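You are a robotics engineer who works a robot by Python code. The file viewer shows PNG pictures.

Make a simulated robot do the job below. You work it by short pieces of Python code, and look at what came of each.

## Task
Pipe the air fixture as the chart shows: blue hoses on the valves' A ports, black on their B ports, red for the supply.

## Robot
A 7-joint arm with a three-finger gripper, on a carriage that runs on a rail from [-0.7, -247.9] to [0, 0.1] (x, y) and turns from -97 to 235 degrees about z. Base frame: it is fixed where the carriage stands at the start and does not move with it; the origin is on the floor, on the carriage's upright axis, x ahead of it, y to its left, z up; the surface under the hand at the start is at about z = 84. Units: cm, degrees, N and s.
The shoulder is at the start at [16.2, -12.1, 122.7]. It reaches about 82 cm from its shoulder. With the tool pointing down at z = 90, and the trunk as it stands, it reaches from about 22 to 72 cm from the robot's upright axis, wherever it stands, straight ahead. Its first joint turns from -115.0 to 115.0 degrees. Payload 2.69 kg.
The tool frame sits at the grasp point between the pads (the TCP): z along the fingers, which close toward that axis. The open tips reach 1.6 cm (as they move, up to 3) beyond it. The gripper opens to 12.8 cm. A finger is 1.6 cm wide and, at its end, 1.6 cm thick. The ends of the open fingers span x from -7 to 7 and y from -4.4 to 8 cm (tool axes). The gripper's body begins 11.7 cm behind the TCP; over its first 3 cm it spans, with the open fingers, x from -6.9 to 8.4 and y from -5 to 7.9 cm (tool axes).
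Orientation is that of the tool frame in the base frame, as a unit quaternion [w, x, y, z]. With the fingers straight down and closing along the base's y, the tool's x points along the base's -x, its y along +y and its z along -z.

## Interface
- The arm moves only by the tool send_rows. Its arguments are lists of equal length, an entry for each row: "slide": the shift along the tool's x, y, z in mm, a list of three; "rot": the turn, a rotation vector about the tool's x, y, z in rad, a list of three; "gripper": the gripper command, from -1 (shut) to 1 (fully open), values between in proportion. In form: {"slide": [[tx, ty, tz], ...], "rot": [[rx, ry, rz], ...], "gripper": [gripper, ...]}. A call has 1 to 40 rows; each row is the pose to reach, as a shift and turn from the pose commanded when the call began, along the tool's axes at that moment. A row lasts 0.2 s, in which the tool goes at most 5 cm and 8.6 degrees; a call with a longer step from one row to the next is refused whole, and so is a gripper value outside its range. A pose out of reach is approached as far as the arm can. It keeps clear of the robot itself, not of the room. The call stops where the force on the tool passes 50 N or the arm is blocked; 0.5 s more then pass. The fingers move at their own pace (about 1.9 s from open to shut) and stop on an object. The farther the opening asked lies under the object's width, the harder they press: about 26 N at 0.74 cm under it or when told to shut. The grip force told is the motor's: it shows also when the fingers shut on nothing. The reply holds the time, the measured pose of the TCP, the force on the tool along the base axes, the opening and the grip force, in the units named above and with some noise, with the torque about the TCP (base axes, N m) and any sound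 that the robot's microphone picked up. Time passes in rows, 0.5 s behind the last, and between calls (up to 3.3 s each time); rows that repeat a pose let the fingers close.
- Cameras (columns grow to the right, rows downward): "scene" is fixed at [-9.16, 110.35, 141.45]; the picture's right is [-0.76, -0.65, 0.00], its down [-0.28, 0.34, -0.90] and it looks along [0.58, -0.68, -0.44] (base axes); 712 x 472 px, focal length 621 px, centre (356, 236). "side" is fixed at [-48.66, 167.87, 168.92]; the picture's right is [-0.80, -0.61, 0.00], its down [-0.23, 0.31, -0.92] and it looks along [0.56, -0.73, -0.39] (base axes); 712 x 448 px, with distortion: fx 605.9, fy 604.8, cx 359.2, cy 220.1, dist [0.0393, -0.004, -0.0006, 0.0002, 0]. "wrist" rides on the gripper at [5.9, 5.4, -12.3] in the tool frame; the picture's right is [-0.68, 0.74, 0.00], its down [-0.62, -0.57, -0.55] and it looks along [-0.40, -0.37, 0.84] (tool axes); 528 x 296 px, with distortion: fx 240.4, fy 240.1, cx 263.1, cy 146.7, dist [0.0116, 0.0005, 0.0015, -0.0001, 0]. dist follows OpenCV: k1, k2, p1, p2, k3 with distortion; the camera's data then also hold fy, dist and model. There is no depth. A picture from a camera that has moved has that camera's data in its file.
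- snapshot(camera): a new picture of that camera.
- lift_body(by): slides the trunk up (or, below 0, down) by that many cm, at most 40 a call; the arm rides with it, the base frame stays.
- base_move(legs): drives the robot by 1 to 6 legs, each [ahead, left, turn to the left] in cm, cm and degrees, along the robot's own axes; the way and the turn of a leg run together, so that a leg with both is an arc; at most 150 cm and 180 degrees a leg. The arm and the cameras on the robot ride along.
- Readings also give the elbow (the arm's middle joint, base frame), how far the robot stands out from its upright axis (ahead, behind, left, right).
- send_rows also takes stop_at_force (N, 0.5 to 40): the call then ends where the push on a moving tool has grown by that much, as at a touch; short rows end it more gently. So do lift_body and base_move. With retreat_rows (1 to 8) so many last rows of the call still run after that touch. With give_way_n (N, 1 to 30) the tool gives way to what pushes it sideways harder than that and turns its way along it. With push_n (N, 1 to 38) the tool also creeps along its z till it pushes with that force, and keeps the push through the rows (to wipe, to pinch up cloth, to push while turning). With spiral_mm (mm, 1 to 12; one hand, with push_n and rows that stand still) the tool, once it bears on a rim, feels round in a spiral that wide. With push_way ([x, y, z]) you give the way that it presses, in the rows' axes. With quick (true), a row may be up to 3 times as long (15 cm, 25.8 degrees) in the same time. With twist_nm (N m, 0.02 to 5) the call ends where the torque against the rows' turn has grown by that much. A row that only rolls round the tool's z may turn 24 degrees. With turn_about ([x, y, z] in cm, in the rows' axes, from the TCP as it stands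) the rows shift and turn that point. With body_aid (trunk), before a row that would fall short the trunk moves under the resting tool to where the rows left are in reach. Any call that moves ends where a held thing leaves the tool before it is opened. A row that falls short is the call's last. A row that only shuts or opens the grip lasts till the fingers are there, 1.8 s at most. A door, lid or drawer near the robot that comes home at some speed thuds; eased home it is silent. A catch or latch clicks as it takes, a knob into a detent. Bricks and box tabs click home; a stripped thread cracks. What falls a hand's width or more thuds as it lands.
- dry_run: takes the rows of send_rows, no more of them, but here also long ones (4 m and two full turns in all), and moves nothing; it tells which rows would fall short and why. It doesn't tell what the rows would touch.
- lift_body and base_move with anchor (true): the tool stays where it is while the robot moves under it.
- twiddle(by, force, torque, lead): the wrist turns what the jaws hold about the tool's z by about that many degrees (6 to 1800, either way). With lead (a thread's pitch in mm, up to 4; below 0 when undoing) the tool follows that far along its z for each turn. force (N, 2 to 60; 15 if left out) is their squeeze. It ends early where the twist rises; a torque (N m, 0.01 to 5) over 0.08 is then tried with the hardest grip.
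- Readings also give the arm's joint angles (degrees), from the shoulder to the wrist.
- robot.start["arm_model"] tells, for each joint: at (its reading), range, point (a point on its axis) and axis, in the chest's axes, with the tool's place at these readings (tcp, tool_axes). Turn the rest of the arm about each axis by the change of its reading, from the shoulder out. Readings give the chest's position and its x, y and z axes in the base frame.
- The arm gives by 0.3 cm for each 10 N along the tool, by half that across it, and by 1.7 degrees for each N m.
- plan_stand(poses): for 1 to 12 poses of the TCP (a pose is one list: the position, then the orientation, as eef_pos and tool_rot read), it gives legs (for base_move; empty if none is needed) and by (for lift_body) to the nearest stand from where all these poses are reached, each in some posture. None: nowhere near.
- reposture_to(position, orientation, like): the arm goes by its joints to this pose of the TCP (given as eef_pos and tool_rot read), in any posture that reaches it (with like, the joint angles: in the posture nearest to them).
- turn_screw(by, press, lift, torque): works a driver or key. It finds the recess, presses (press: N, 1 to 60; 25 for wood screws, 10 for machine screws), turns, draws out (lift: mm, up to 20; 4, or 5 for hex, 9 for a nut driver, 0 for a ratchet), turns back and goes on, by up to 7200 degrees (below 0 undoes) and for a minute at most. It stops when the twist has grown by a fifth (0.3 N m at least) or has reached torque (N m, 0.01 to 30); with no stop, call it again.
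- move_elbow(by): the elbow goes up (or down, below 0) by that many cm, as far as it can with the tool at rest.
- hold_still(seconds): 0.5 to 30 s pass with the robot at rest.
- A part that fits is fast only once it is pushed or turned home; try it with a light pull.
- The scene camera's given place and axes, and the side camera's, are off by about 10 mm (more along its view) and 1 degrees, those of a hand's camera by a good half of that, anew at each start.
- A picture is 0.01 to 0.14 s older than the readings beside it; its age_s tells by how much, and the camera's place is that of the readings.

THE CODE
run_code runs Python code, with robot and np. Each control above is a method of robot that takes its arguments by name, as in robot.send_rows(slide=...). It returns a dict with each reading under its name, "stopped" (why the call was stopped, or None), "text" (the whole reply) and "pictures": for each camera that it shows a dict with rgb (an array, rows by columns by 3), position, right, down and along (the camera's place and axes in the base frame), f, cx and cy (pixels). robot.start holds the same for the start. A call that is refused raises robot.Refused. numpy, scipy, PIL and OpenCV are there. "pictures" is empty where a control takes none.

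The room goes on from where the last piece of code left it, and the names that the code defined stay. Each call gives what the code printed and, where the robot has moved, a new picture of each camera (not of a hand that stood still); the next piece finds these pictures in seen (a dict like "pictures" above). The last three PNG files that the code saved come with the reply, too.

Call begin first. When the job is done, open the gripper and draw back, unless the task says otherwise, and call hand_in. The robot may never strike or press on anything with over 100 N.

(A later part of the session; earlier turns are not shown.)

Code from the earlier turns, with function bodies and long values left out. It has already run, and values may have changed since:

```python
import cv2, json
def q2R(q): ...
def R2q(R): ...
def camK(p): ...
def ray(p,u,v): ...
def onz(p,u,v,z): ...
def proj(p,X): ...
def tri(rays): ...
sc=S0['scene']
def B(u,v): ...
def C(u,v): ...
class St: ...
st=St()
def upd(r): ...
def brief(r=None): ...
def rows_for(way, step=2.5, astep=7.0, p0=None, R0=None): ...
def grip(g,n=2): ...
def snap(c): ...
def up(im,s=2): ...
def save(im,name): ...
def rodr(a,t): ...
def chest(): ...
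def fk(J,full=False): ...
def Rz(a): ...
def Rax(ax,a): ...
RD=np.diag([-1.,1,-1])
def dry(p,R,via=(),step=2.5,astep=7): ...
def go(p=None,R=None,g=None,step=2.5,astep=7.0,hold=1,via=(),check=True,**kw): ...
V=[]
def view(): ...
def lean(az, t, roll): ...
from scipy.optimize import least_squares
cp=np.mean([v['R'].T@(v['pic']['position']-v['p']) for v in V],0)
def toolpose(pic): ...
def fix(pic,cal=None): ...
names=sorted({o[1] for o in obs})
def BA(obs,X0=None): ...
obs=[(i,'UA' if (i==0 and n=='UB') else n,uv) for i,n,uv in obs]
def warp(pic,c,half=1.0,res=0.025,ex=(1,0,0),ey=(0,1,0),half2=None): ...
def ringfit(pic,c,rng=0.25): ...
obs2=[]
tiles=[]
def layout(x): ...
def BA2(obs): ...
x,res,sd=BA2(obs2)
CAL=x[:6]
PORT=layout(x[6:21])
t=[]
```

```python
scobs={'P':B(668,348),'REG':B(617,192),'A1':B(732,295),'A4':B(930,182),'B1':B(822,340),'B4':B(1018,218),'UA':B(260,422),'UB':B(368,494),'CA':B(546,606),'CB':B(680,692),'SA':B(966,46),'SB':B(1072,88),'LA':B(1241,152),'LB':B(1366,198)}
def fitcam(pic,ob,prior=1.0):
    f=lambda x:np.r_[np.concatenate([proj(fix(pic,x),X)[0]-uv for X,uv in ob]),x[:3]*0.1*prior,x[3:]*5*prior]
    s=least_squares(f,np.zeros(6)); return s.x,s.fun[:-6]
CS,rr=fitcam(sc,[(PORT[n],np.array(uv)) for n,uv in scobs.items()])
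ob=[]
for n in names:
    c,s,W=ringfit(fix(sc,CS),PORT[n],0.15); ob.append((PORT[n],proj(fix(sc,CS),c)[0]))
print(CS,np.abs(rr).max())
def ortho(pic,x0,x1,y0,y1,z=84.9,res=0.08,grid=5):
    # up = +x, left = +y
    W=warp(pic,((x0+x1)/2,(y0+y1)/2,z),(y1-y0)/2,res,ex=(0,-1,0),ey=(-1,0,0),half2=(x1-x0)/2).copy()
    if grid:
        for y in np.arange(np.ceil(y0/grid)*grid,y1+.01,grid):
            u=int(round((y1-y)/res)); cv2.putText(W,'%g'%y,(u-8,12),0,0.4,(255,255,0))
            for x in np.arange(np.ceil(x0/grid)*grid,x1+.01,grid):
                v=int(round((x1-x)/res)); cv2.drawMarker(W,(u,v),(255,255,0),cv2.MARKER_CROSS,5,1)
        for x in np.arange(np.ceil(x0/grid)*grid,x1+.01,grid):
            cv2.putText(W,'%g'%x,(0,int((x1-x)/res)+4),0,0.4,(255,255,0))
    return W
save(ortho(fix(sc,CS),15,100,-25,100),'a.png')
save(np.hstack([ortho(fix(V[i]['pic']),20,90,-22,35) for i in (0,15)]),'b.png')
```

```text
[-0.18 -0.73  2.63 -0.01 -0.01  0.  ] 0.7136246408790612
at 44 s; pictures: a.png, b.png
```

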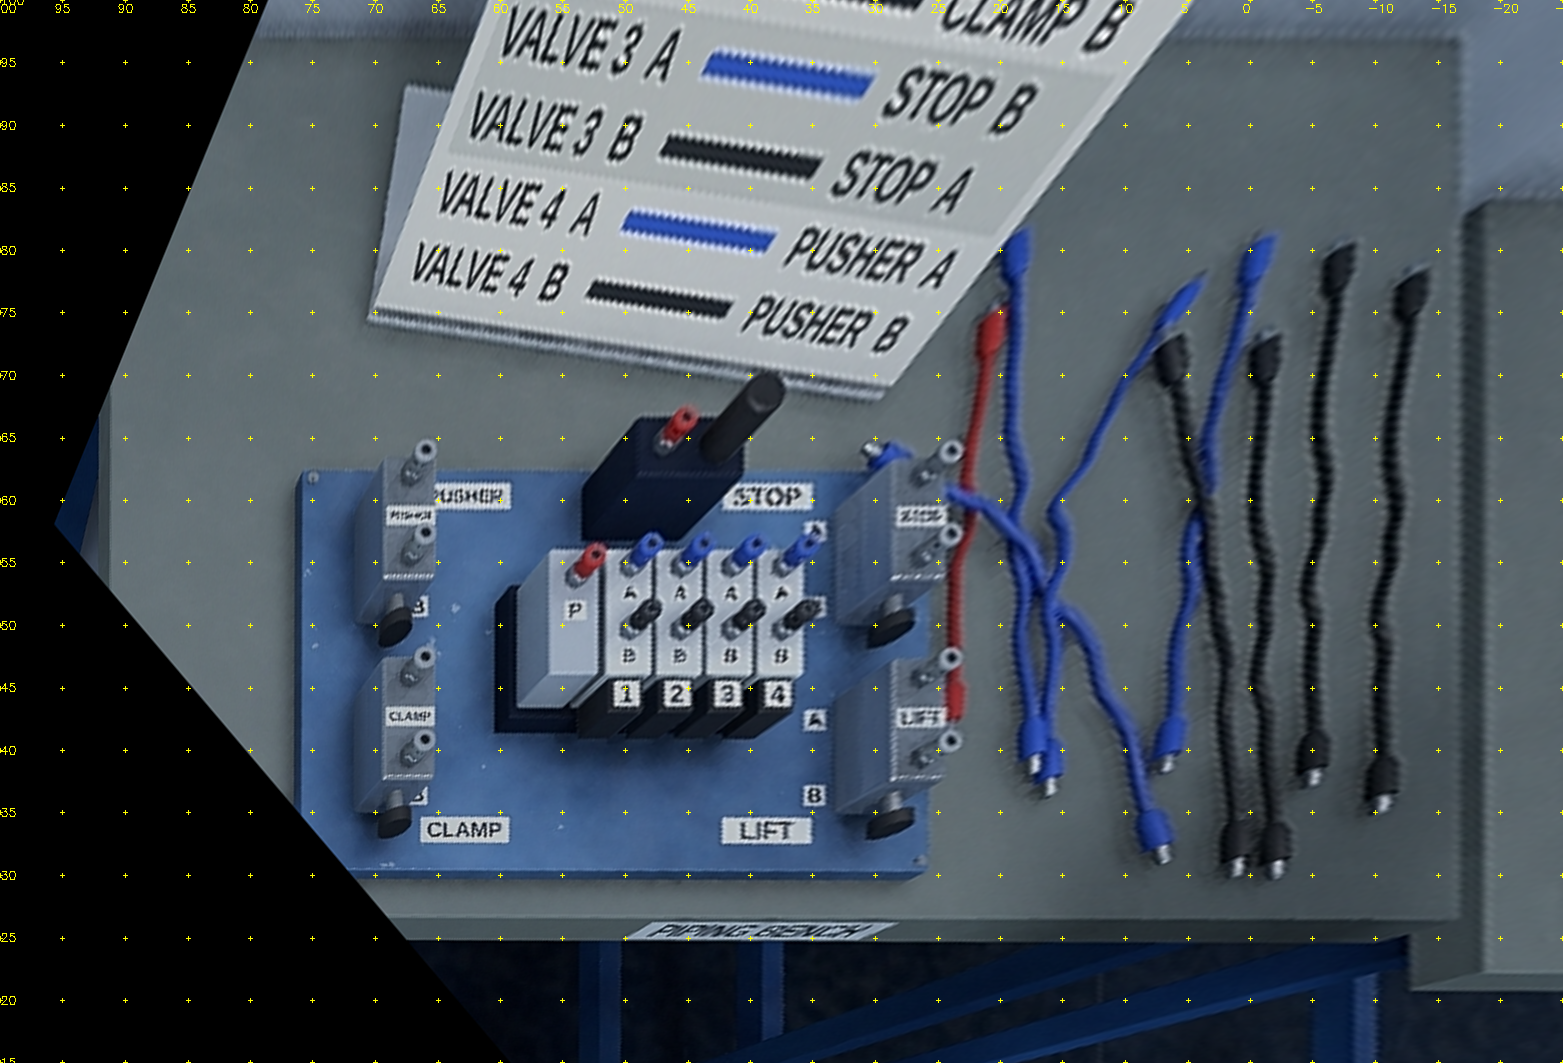

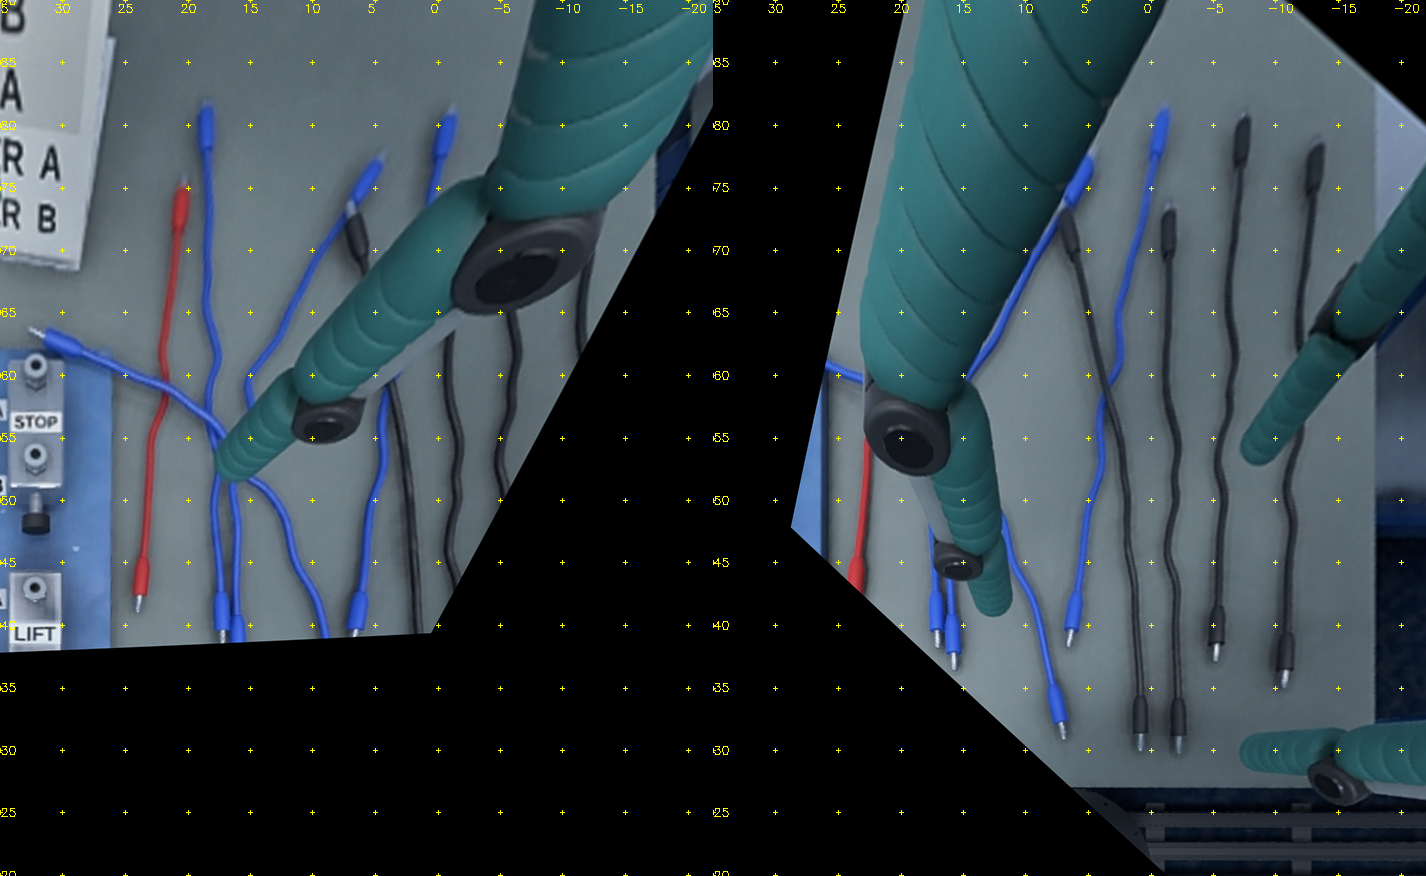

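```python
def gw(w): return w/6.4-1
PH=-30.
def Sym(ph=None):
    a=np.radians(PH if ph is None else ph); y=np.array([np.cos(a),np.sin(a),0]); z=np.array([0,0,1.]); return np.array([np.cross(y,z),y,z]).T
def Rpick(az,th):
    a=np.radians(az);t=np.radians(th);h=np.array([np.cos(a),np.sin(a),0]);u=np.array([0,0,1.])
    z=h*np.sin(t)-u*np.cos(t);y=h*np.cos(t)+u*np.sin(t)
    return np.array([np.cross(y,z),y,z]).T@Sym().T
def touch(dz,f=3,step=0.15):
    return go(st.p+[0,0,-dz],step=step,hold=0,stop_at_force=f,check=False)
go([69,14,95],Rpick(0,0),g=gw(1.75)); brief()
go([69,14,88.5]); brief()
r=touch(3); print(r['text'])
r=upd(robot.hold_still(seconds=0.6)); brief(); print(r.get('mean force')); v=view()
save(up(v['pic']['rgb'][60:260,160:380],5),'a.png')
go(st.p+[0,0,5])
```

```text
pos [69.04 13.91 95.12] z [-0. -0. -1.] x [ 0.86 -0.5  -0.  ] F [0.4, 0.6, 0.3] T [0.03, 0.01, -0.02] w 1.73 ff 0.0 stop None J [41.5, -27.2, 69.9, 47.9, -20.5, 73.4, -154.0]
pos [68.77 14.08 88.56] z [-0. -0. -1.] x [ 0.86 -0.5  -0.  ] F [-0.2, 0.4, -0.1] T [0.01, 0.01, 0.03] w 1.73 ff 0.0 stop None J [41.9, -27.8, 81.3, 41.5, -18.4, 67.3, -151.6]
STOPPED stopped in row 13: the force on the tool changed by as much as was asked; the commanded pose now lies on the row's line, as far along as the tool got
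time_s: 53.7
eef_pos: [68.84, 14.16, 86.85]
tool_rot: [0.001, 0.965, -0.261, -0.001]
wrist_force: [0.3, 0.2, 0.5]
torque: [-0.01, -0.04, -0.02]
width: 1.73
finger_force: 0.0
joint angles: [40.6, -26.2, 83.8, 39.8, -18.1, 66.2, -151.6]
elbow: [48.08, 8.26, 124.74]
joints allow a turn about the tool's z of: [320.0, -20.0]
trunk travel left (down, up): [-86.9, 12.1]
robot x, y, heading: [-0.28, -0.15, 30.7]
stands out: [73.4, 147.5, 24.5, 237.4]
chest position: [-0.05, -0.23, 125.28]
chest axes: [[0.8616, 0.5075, 0.0001], [-0.5075, 0.8616, -0.0001], [-0.0001, 0.0, 1.0]]
stopped in row 13: the force on the tool changed by as much as was asked; the commanded pose now lies on the row's line, as far along as the tool got
pos [68.85 14.17 86.85] z [-0. -0. -1.] x [ 0.86 -0.5  -0.  ] F [-0.2, -0.3, 0.3] T [0.02, 0.01, 0.01] w 1.73 ff 0.1 stop None J [40.6, -26.2, 83.8, 39.8, -18.1, 66.3, -151.7]
[0.11, -0.23, 0.15]
at 55 s; pictures: scene, wrist, side, a.png
```

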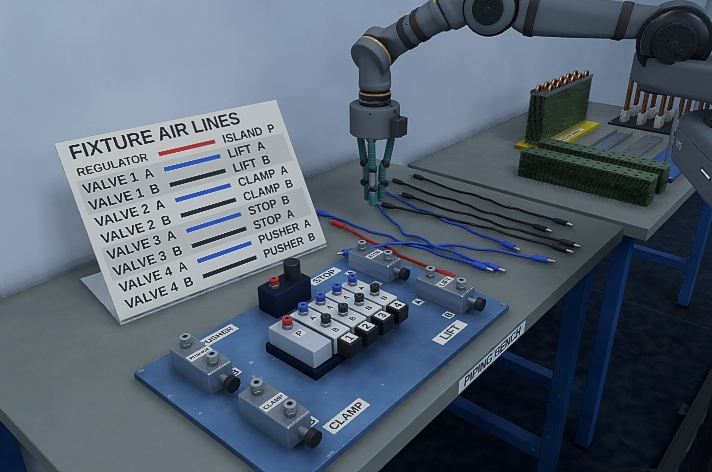

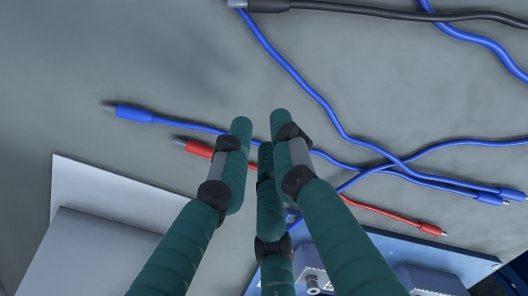

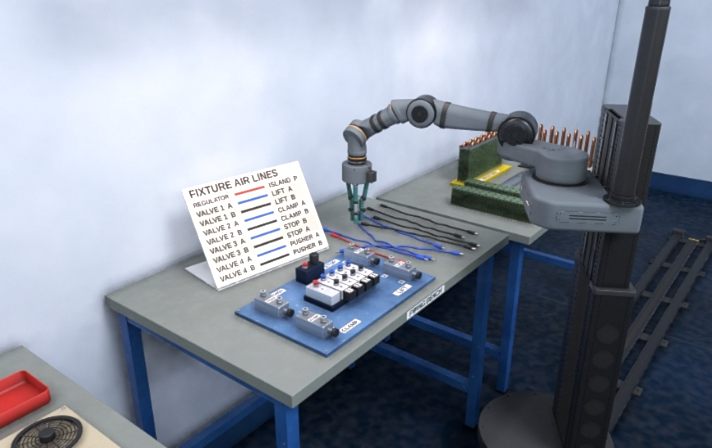

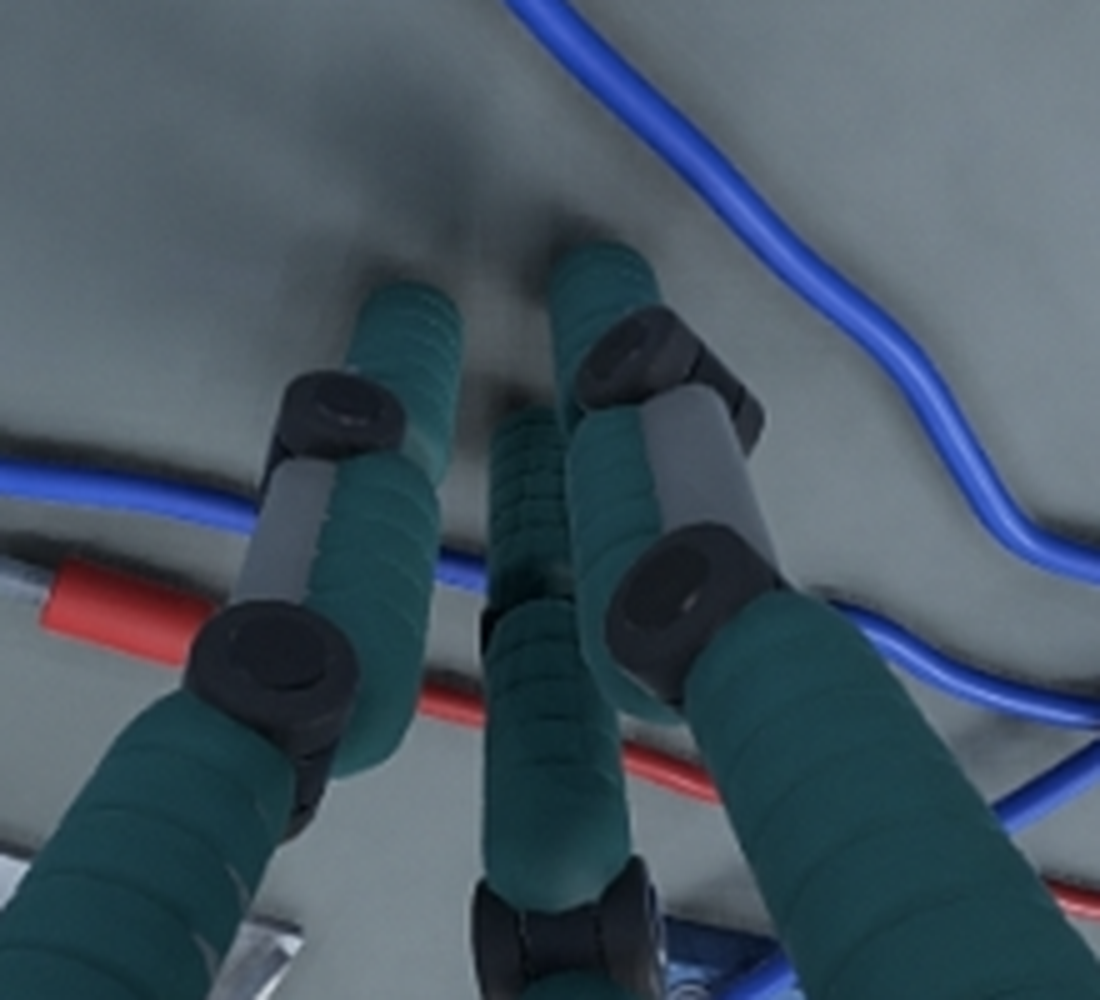

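```python
go([69,14,93],Rpick(0,50)); brief()
go([69,14,88.2]); brief()
r=touch(3,step=0.1); brief()
r=upd(robot.hold_still(seconds=0.6)); brief(); print(r.get('mean force')); v=view()
save(up(v['pic']['rgb'][60:260,160:380],5),'a.png')
save(up(snap('scene')['rgb'][100:280,320:560],5),'b.png')
go(st.p+[0,0,4])
```

```text
pos [69.14 14.03 93.09] z [ 0.76 -0.   -0.65] x [ 0.56 -0.5   0.66] F [0.5, -0.4, 0.1] T [0.02, -0.02, -0.02] w 1.73 ff 0.0 stop None J [-48.7, 85.4, 70.7, 88.6, -0.6, -34.1, -137.0]
pos [68.9  13.98 88.21] z [ 0.76 -0.   -0.65] x [ 0.56 -0.5   0.66] F [0.2, 0.4, 0.5] T [-0.04, 0.02, 0.03] w 1.73 ff 0.1 stop None J [-46.8, 83.4, 79.2, 83.5, 1.4, -38.0, -137.1]
STOPPED stopped in row 14: the force on the tool changed by as much as was asked; the commanded pose now lies on the row's line, as far along as the tool got
pos [68.99 13.98 87.17] z [ 0.76 -0.   -0.65] x [ 0.56 -0.5   0.66] F [-0.2, 0.1, 1.1] T [0.04, -0.01, -0.01] w 1.73 ff 0.1 stop stopped in row 14: the force on the tool changed by as much as was asked; the commanded pose now lies on the row's line, as far along as the tool got J [-46.1, 82.7, 81.2, 82.1, 1.6, -38.7, -137.0]
pos [69.   13.98 87.17] z [ 0.76 -0.   -0.65] x [ 0.56 -0.5   0.66] F [-0.1, 0.0, 1.0] T [-0.02, 0.02, -0.03] w 1.73 ff 0.0 stop None J [-46.1, 82.7, 81.2, 82.2, 1.6, -38.7, -137.0]
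[-0.21, 0.0, 0.53]
at 64 s; pictures: scene, wrist, side, a.png, b.png
```

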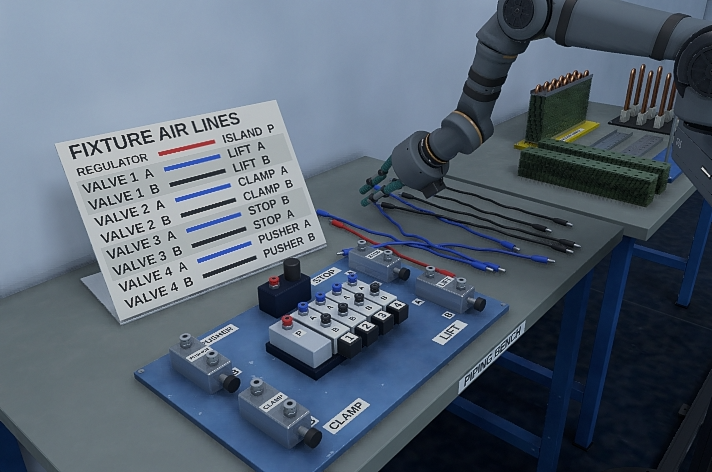

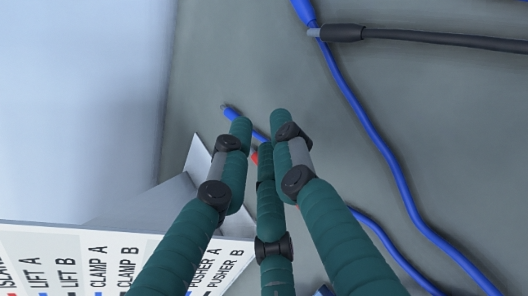

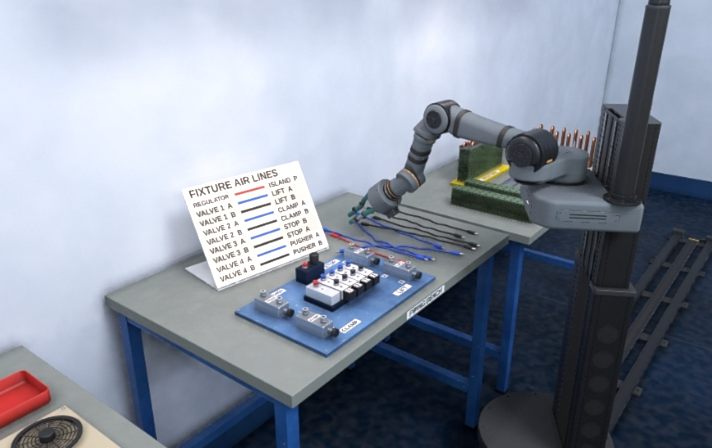

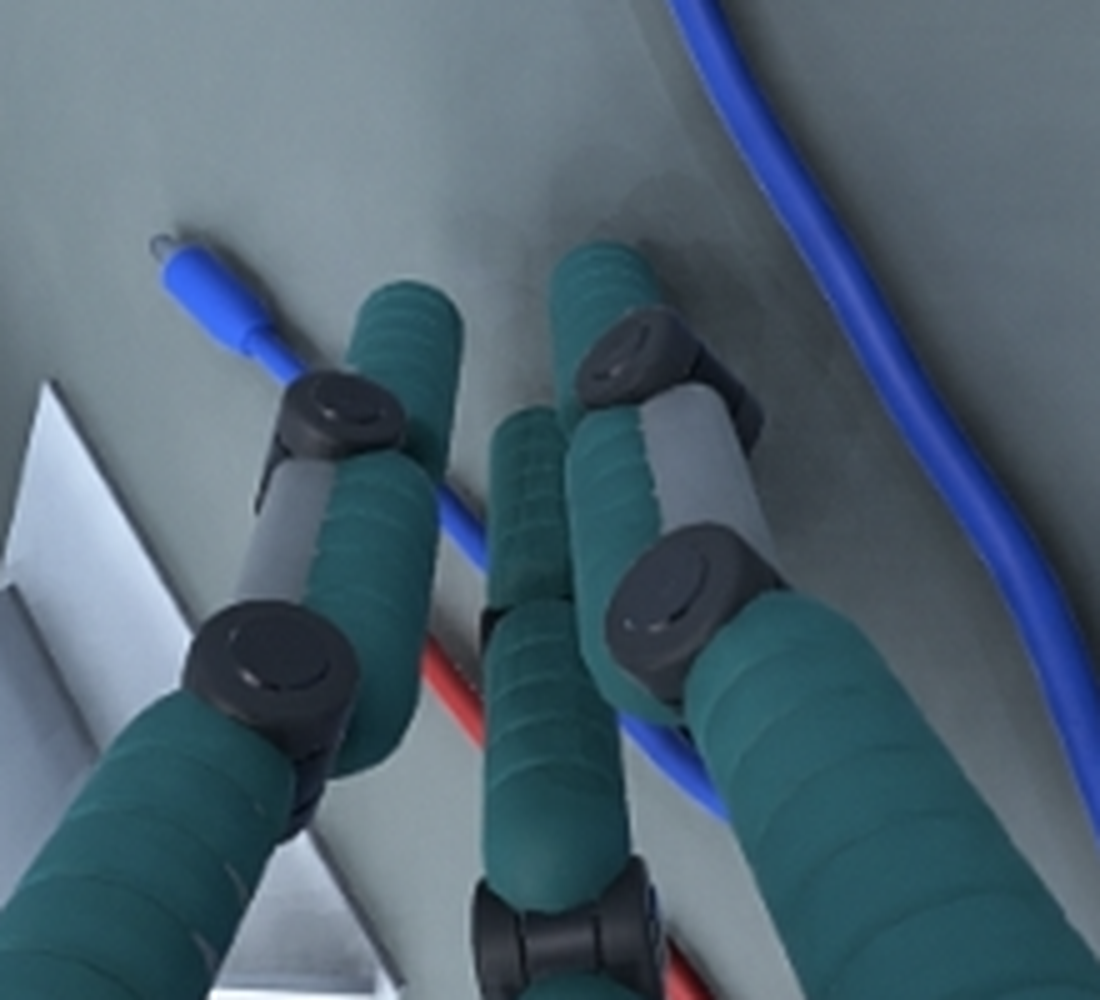

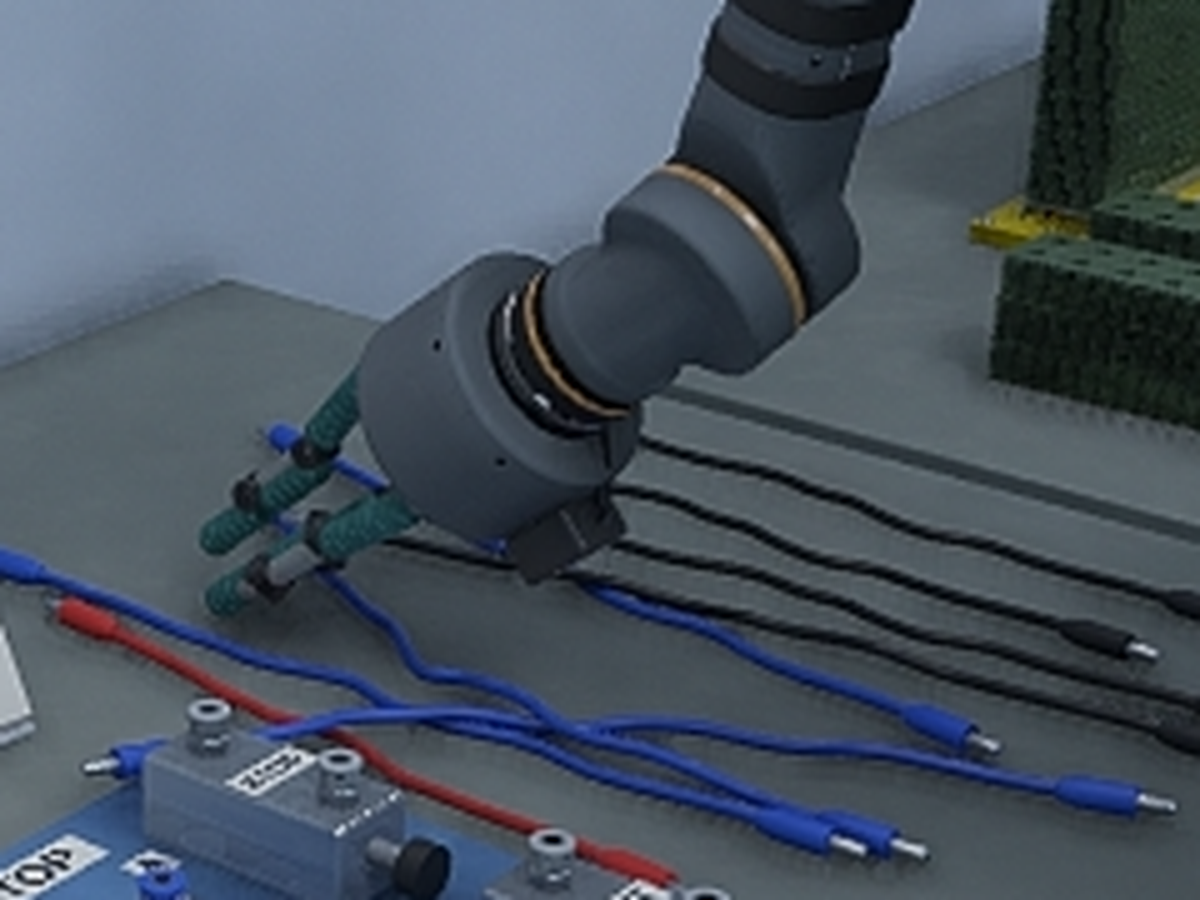

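```python
def ft(n=6):
    F=[];T=[]
    for i in range(n):
        r=upd(robot.hold_still(seconds=0.5)); F.append(r['mean force']);T.append(r['torque'])
    return np.mean(F,0),np.mean(T,0)
def nudge(d,**kw):
    d=np.array(d,float); s=(st.R.T@d*10).tolist()
    return upd(robot.send_rows(slide=[s,s],rot=[[0,0,0]]*2,gripper=[st.g]*2,**kw))
for th in (55,40,25,10):
    go([69,14,90],Rpick(0,th)); go([69,14,88.0])
    F0,T0_=ft(4)
    touch(3,step=0.1); z1=st.p[2]
    nudge([0,0,-0.3]); F,T=ft(6); F-=F0;T-=T0_
    print(th,z1,st.p[2],F,T*100,'contact x',-T[1]*100/F[2],'y',T[0]*100/F[2])
    if th==55: vv=view()
    go(st.p+[0,0,2])
save(up(vv['pic']['rgb'][60:260,160:380],5),'a.png')
```

```text
STOPPED stopped in row 14: the force on the tool changed by as much as was asked; the commanded pose now lies on the row's line, as far along as the tool got
55 86.87 86.85 [-1.34  0.03  4.96] [-2.5  -1.67 -1.58] contact x 0.336247478143914 y -0.504371217215871
STOPPED stopped in row 10: the force on the tool changed by as much as was asked; the commanded pose now lies on the row's line, as far along as the tool got
40 87.17 87.16 [-0.94  0.24  5.21] [-0.83  0.67 -1.75] contact x -0.12789768185451633 y -0.1598721023181455
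STOPPED stopped in row 9: the force on the tool changed by as much as was asked; the commanded pose now lies on the row's line, as far along as the tool got
25 87.25 87.24 [-0.63 -0.7   5.66] [-2.5   1.67  1.42] contact x -0.29463759575721865 y -0.44195639363582795
STOPPED stopped in row 12: the force on the tool changed by as much as was asked; the commanded pose now lies on the row's line, as far along as the tool got
10 87.17 87.17 [-0.74  0.03  5.64] [-2.17  8.33  0.67] contact x -1.4777597162701348 y -0.38421752623023514
at 108 s; pictures: scene, wrist, side, a.png
```

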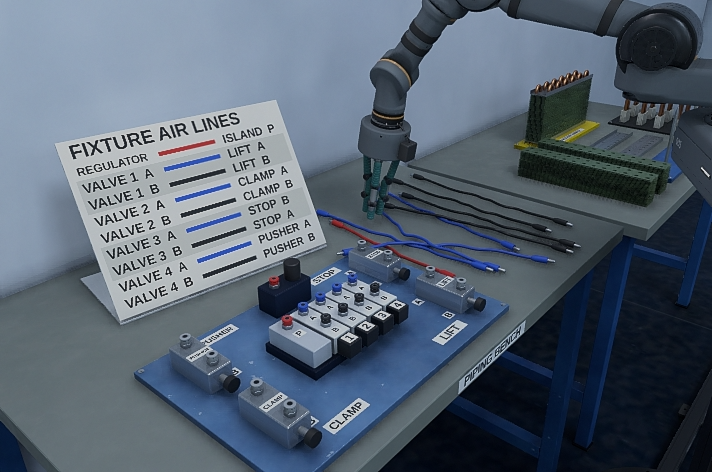

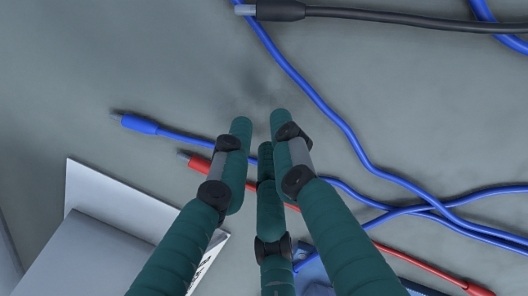

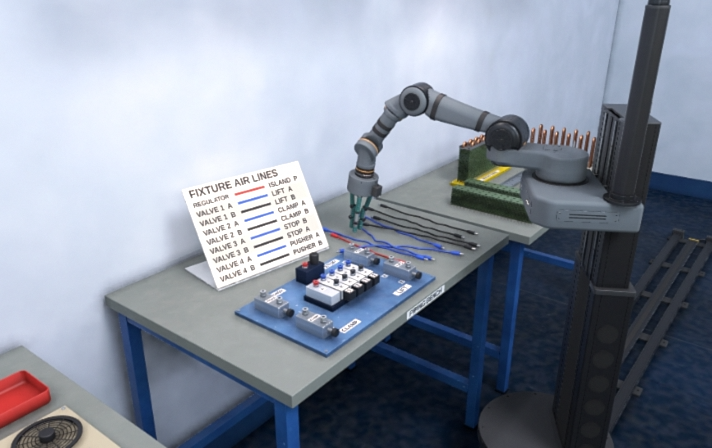

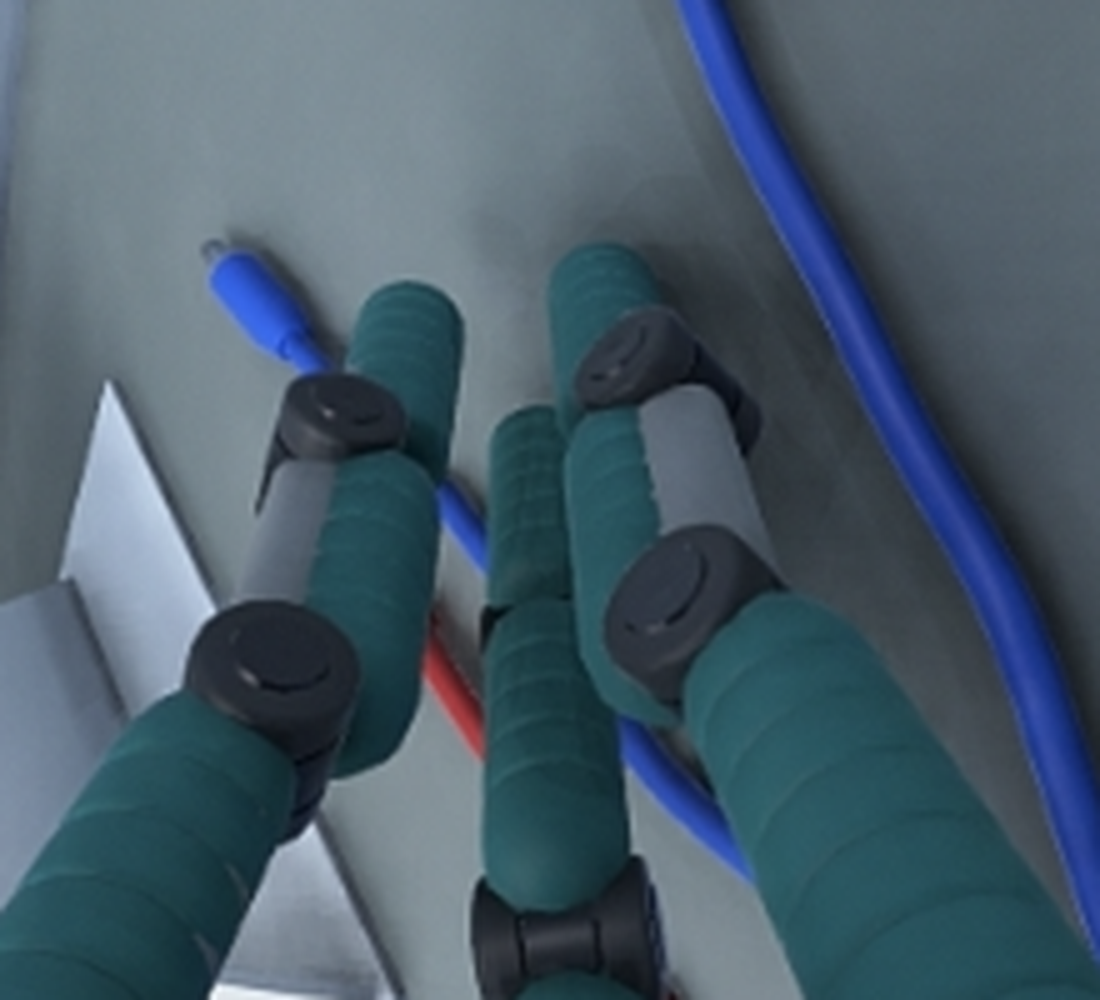

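```python
ZT=2.95; TZ=83.9; PR=0.63
def tipz(th,w,base=TZ):  # TCP height at which the two low tips touch
    t=np.radians(th); return base+ZT*np.cos(t)+((w/2+0.8)/2+0.8)*np.sin(t)
PIN=Sym()@np.array([0,-0.82,ZT-0.05])   # pinch point in the tool frame
def pickpose(tip,az,th,s=3.0,dz=0):
    R=Rpick(az,th); h=np.array([np.cos(np.radians(az)),np.sin(np.radians(az)),0])
    c=np.array(tip,float)-s*h
    return c-R@PIN+[0,0,dz],R
def plugpts(tip,d,n=16):
    d=np.array(d,float);d/=np.linalg.norm(d);a=np.cross(d,[0.3,0.2,1]);a/=np.linalg.norm(a);b=np.cross(d,a)
    an=np.linspace(0,2*np.pi,n,endpoint=False);ring=np.cos(an)[:,None]*a+np.sin(an)[:,None]*b
    mk=lambda L:np.vstack([np.array(tip)-s*d+r*ring for s,r in L])
    return mk([(0,0.15),(0.15,0.3),(1.45,0.3)]),mk([(1.45,0.63),(3.65,0.63),(4.55,0.42)])
def overlay(pic,plugs=(),pts=(),box=None,s=5,circ=()):
    if box is None: box=(160,40,380,220)
    x0,y0,x1,y1=box; im=up(pic['rgb'][y0:y1,x0:x1],s).copy()
    T=lambda uv:np.round((uv-[x0,y0]+.5)*s-.5).astype(np.int32)
    for tip,d in plugs:
        for P in plugpts(tip,d): cv2.polylines(im,[cv2.convexHull(T(proj(pic,P)))],True,(255,255,0),1,cv2.LINE_AA)
    for X in pts: cv2.drawMarker(im,tuple(int(a) for a in T(proj(pic,X))[0]),(0,255,0),cv2.MARKER_CROSS,9,1)
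    for X in circ:
        an=np.linspace(0,2*np.pi,24); cv2.polylines(im,[T(proj(pic,np.array(X)+0.73*np.c_[np.cos(an),np.sin(an),0*an]))],True,(0,255,0),1,cv2.LINE_AA)
    return im
def hd(az): return np.array([np.cos(np.radians(az)),np.sin(np.radians(az)),0])
def wpic(): return fix(snap('wrist'))
tip=np.array([74.1,-1.5,TZ+PR]);az=-2
p,R=pickpose(tip,az,48,dz=4)
go(p+[0,0,3],R,g=gw(4)); go(p); brief()
w=wpic()
save(overlay(w,[(tip,hd(az))]),'a.png')
save(ortho(w,66,78,-8,5,z=TZ+PR,res=0.015,grid=1),'b.png')
```

```text
pos [69.5  -1.45 91.05] z [ 0.74 -0.03 -0.67] x [ 0.56 -0.52  0.65] F [-0.2, 0.5, 0.3] T [-0.04, -0.01, 0.0] w 4.0 ff 0.1 stop None J [-10.8, 64.9, 69.3, 103.1, -12.1, -47.9, -133.6]
at 111 s; pictures: scene, wrist, side, a.png, b.png
```

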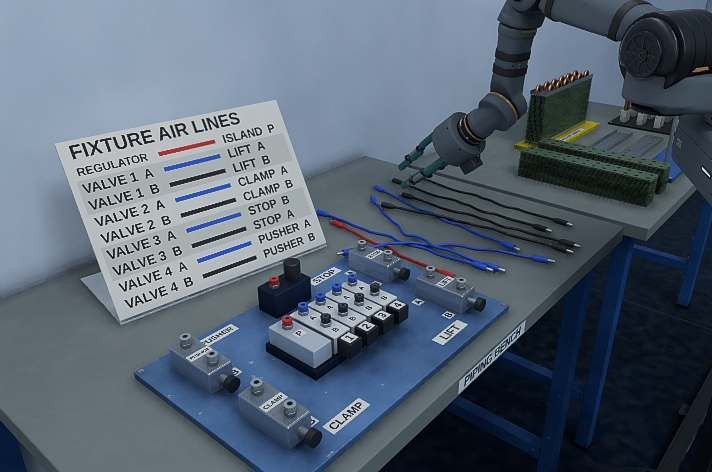

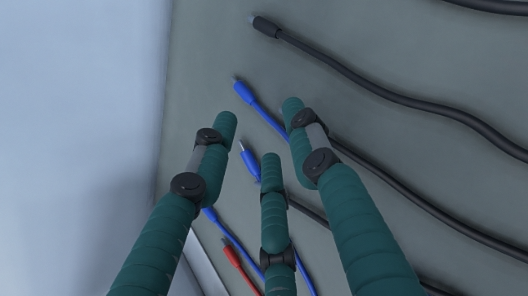

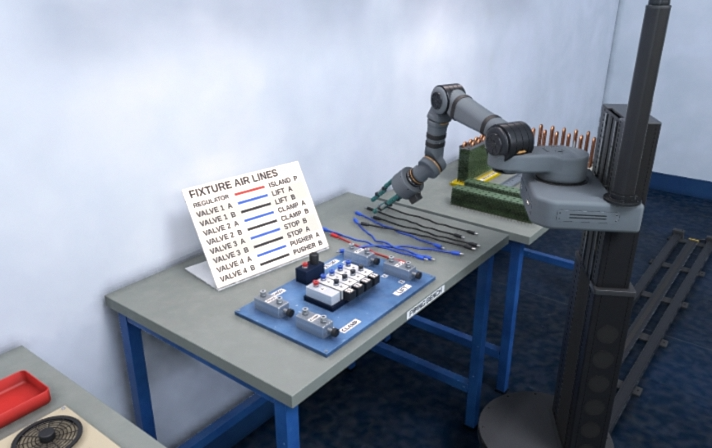

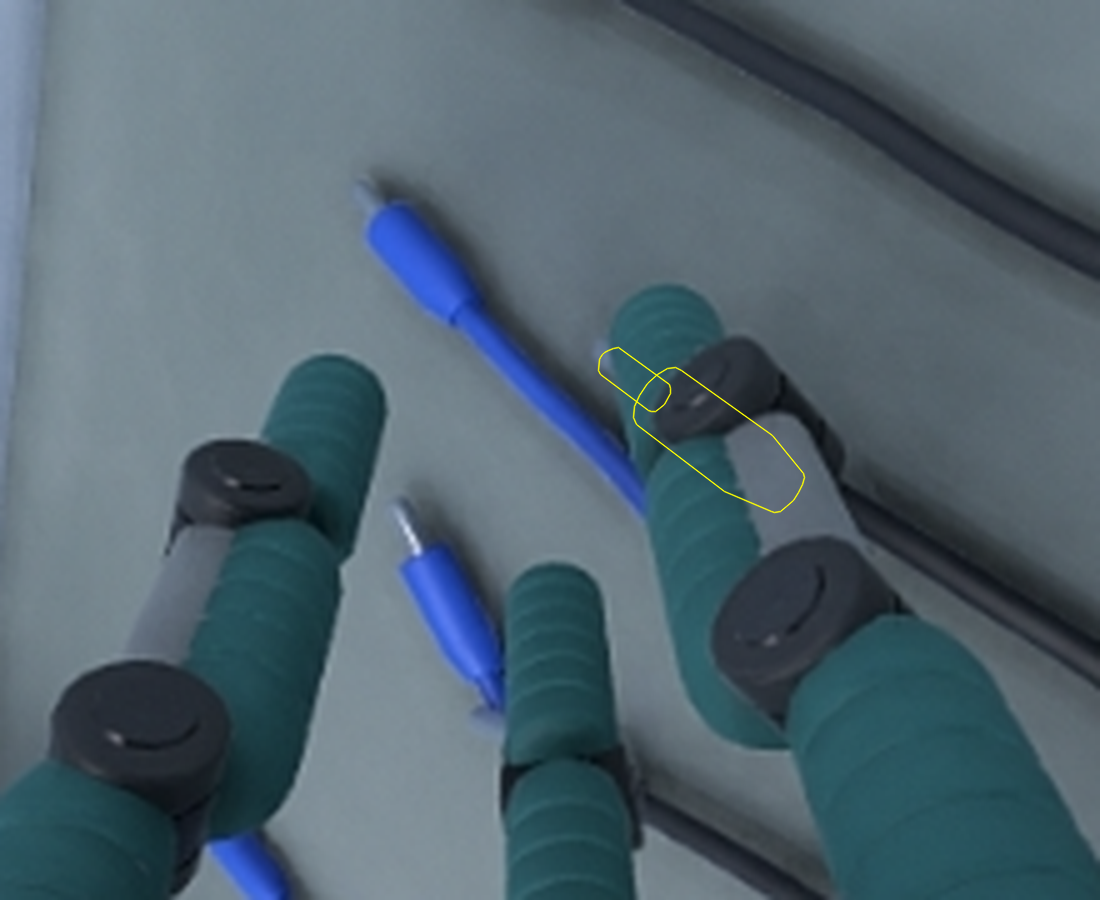

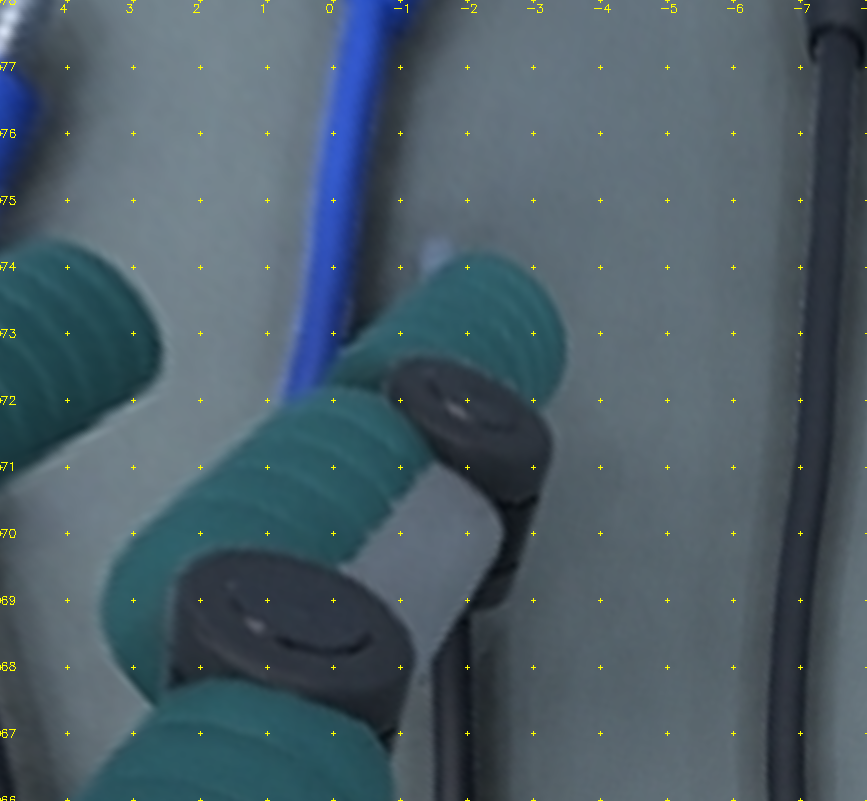

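```python
def colprob(rgb,col):
    f=rgb.astype(float);r,g,b=f[...,0],f[...,1],f[...,2]
    if col=='blue': return np.clip(((b-g)/(b+g+10)-0.10)/0.17,0,1)
    if col=='red': return np.clip(((r-g)/(r+g+10)-0.02)/0.33,0,1)
    if col=='black':
        return np.clip((90-g)/30,0,1)*np.clip(((b-g)+2)/6,0,1)
def tealmask(rgb):
    f=rgb.astype(float);r,g,b=f[...,0],f[...,1],f[...,2]
    return ((g-r)/(g+r+5)>0.2)&((b-g)/(b+g+5)<0.1)
def polysd(poly,P):
    # signed distance (approx.) of points P to a convex polygon
    e=np.roll(poly,-1,0)-poly;n=np.c_[e[:,1],-e[:,0]];L=np.linalg.norm(n,axis=1);k=L>1e-6;n=n[k]/L[k,None];pl=poly[k]
    if (n[0]@(pl.mean(0)-pl[0]))>0:n=-n
    return (P@n.T-(n*pl).sum(1)).max(1)
def hull(uv): return cv2.convexHull(uv.astype(np.float32))[:,0].astype(float)
def hosepts(tip,d,L=1.0):
    d=np.array(d,float);a=np.cross(d,[0.3,0.2,1]);a/=np.linalg.norm(a);b=np.cross(d,a)
    an=np.linspace(0,2*np.pi,8,endpoint=False);ring=np.cos(an)[:,None]*a+np.sin(an)[:,None]*b
    return np.vstack([np.array(tip)-s*d+0.3*ring for s in (4.4,4.55+L)])
def fitplug(pics,col,par,x0,prior=None,band=5,iters=3):
    x=np.array(x0,float)
    for it in range(iters):
        D=[]
        tip,d=par(x)
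        for pic in pics:
            H=hull(proj(pic,plugpts(tip,d)[1])); h,wd=pic['rgb'].shape[:2]
            bb=band*(2 if it==0 else 1)
            u0,v0=np.maximum(H.min(0)-bb,0).astype(int);u1,v1=np.minimum(H.max(0)+bb+1,[wd,h]).astype(int)
            U,Vv=np.meshgrid(np.arange(u0,u1),np.arange(v0,v1));P=np.c_[U.ravel(),Vv.ravel()]
            bad=cv2.dilate((tealmask(pic['rgb'])|pic.get('mask',False)).astype(np.uint8),np.ones((3,3)))>0
            k=(polysd(H,P)<bb)&~bad[P[:,1],P[:,0]];P=P[k]
            D.append((pic,P,colprob(pic['rgb'],col)[P[:,1],P[:,0]]))
        sg=1.5 if it==0 else 0.45
        def f(x):
            tip,d=par(x);out=[]
            for pic,P,c in D:
                sd=np.minimum(polysd(hull(proj(pic,plugpts(tip,d)[1])),P),polysd(hull(proj(pic,hosepts(tip,d))),P))
                out.append(1/(1+np.exp(np.clip(sd/sg,-30,30)))-c)
            if prior is not None: out.append((x-x0)*prior)
            return np.concatenate(out)
        s=least_squares(f,x,jac=lambda x:np.array([(f(x+e)-f(x-e))/0.02 for e in np.eye(len(x))*0.01]).T,max_nfev=25);x=s.x
    return x,float(np.sqrt((s.fun**2).mean()))
def fitflat(pics,col,tip,az,z=None):
    z=tip[2] if z is None else z
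    c=np.array(tip)-3*hd(az)
    par=lambda x:(np.array([x[0],x[1],z])+3*hd(x[2]*20),hd(x[2]*20))
    x,e=fitplug(pics,col,par,[c[0],c[1],az/20])
    return par(x)[0],x[2]*20,e
def lookpose(tip,az,th):
    p,R=pickpose(tip,az,th,dz=5); return p+5*hd(az+90)+2.5*hd(az),R
def boxat(pic,X,hw=70,hh=55):
    u,v=proj(pic,X)[0];H,W=pic['rgb'].shape[:2];u=int(np.clip(u,hw,W-hw));v=int(np.clip(v,hh,H-hh));return (u-hw,v-hh,u+hw,v+hh)
tip=np.array([81.7,-7.7,TZ+PR]);az=-6
go(*lookpose(tip,az,48),g=gw(3)); brief()
w=wpic()
tip,az,e=fitflat([w],'black',tip,az);print(tip,az,e)
save(overlay(w,[(tip,hd(az))],box=boxat(w,tip-3*hd(az)),s=7),'a.png')
```

```text
pos [80.23 -2.51 92.01] z [ 0.74 -0.07 -0.67] x [ 0.53 -0.56  0.64] F [-0.1, 0.5, -1.0] T [-0.01, 0.02, 0.0] w 3.01 ff 0.1 stop None J [0.0, 45.9, 74.2, 78.6, -13.5, -24.7, -131.4]
[81.71 -7.79 84.53] -3.1046229658811257 0.39638613033224834
at 112 s; pictures: scene, wrist, side, a.png
```

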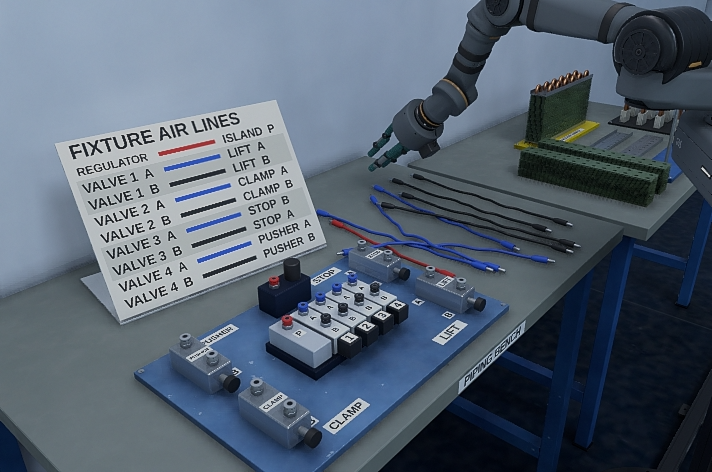

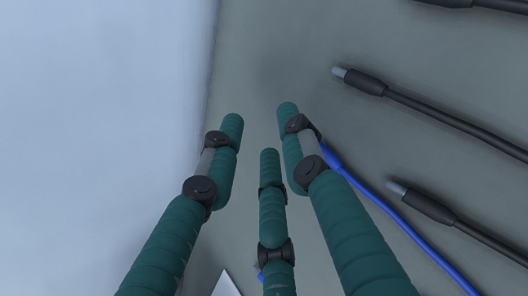

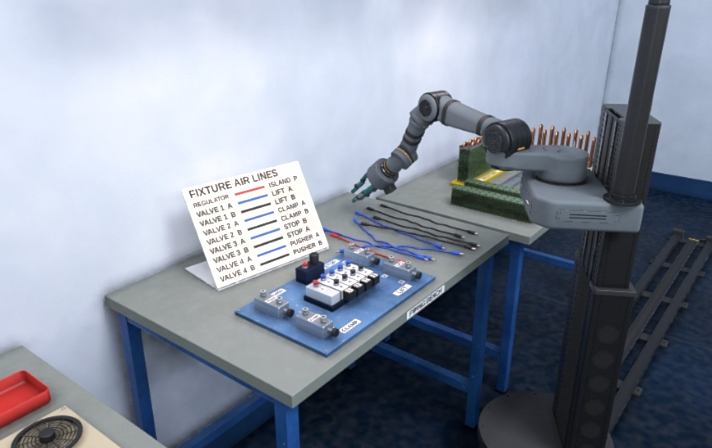

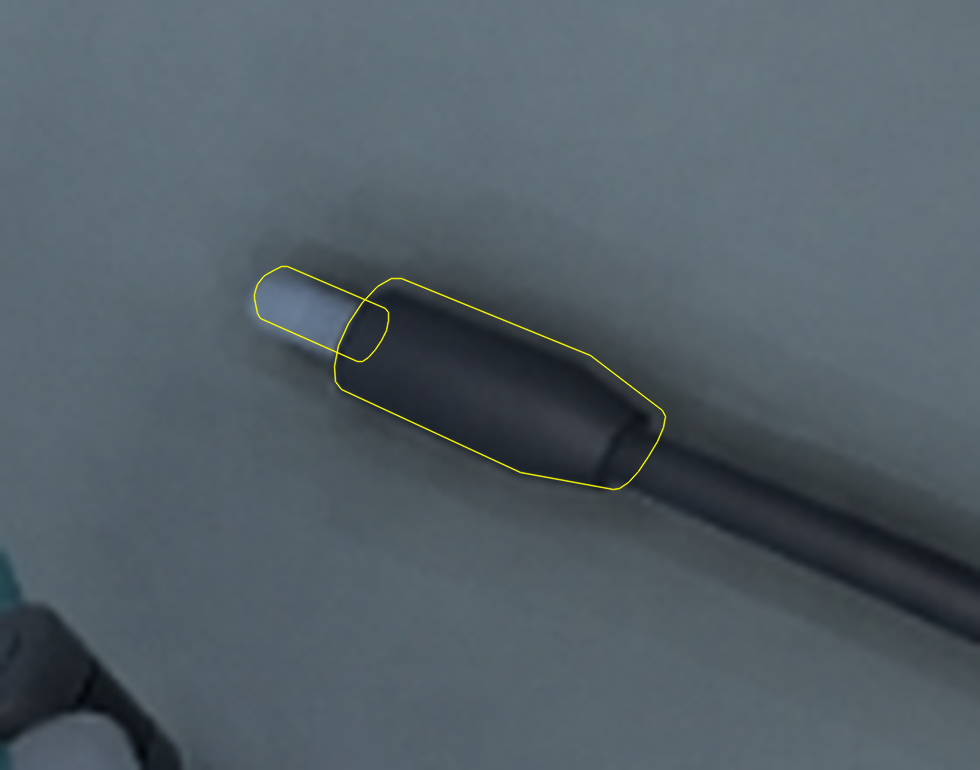

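```python
PR=0.6
def plugpts(tip,d,n=16):
    d=np.array(d,float);d/=np.linalg.norm(d);a=np.cross(d,[0.3,0.2,1]);a/=np.linalg.norm(a);b=np.cross(d,a)
    an=np.linspace(0,2*np.pi,n,endpoint=False);ring=np.cos(an)[:,None]*a+np.sin(an)[:,None]*b
    mk=lambda L:np.vstack([np.array(tip)-s*d+r*ring for s,r in L])
    return mk([(0,0.15),(0.15,0.29),(1.45,0.29)]),mk([(1.45,0.6),(3.6,0.6),(4.45,0.4)])
def colprob(rgb,col):
    f=rgb.astype(float);r,g,b=f[...,0],f[...,1],f[...,2]
    if col=='blue': return np.clip(((b-g)/(b+g+10)-0.10)/0.17,0,1)
    if col=='red': return np.clip(((r-g)/(r+g+10)-0.02)/0.33,0,1)
    if col=='black':
        bg=cv2.medianBlur(rgb[...,1].copy(),61).astype(float)
        return np.clip((0.70-g/bg)/0.16,0,1)
tip[2]=TZ+PR
tip,az,e=fitflat([w],'black',tip,az);print(tip,az,e)
save(overlay(w,[(tip,hd(az))],box=boxat(w,tip-3*hd(az)),s=5),'a.png')
th=48
p,R=pickpose(tip,az,th)
print(p,tipz(th,2.6))
go(p+[0,0,3],R,g=gw(2.6)); go(np.r_[p[:2],tipz(th,2.6)+0.5],R,step=1,stop_at_force=4); brief()
w1=wpic()
touch(1.2,step=0.1); brief()
w2=wpic()
save(np.hstack([overlay(x,[(tip,hd(az))],box=(210,70,350,200),s=5) for x in (w1,w2)]),'b.png')
```

```text
[81.73 -7.72 84.5 ] -2.976741808127397 0.258227689229708
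[77.13 -7.49 87.05] 87.24875321589181
pos [77.15 -7.6  87.75] z [ 0.74 -0.04 -0.67] x [ 0.55 -0.53  0.65] F [0.7, 0.5, -0.8] T [-0.01, 0.03, 0.0] w 2.59 ff 0.1 stop None J [6.4, 47.3, 79.6, 80.5, -21.9, -34.7, -127.8]
STOPPED stopped in row 9: the force on the tool changed by as much as was asked; the commanded pose now lies on the row's line, as far along as the tool got
pos [77.   -7.72 87.29] z [ 0.74 -0.04 -0.67] x [ 0.55 -0.53  0.64] F [-0.3, -1.1, 0.7] T [0.0, 0.01, -0.02] w 2.59 ff 0.3 stop stopped in row 9: the force on the tool changed by as much as was asked; the commanded pose now lies on the row's line, as far along as the tool got J [6.4, 47.4, 80.5, 79.9, -21.6, -35.1, -127.9]
at 117 s; pictures: scene, wrist, side, a.png, b.png
```

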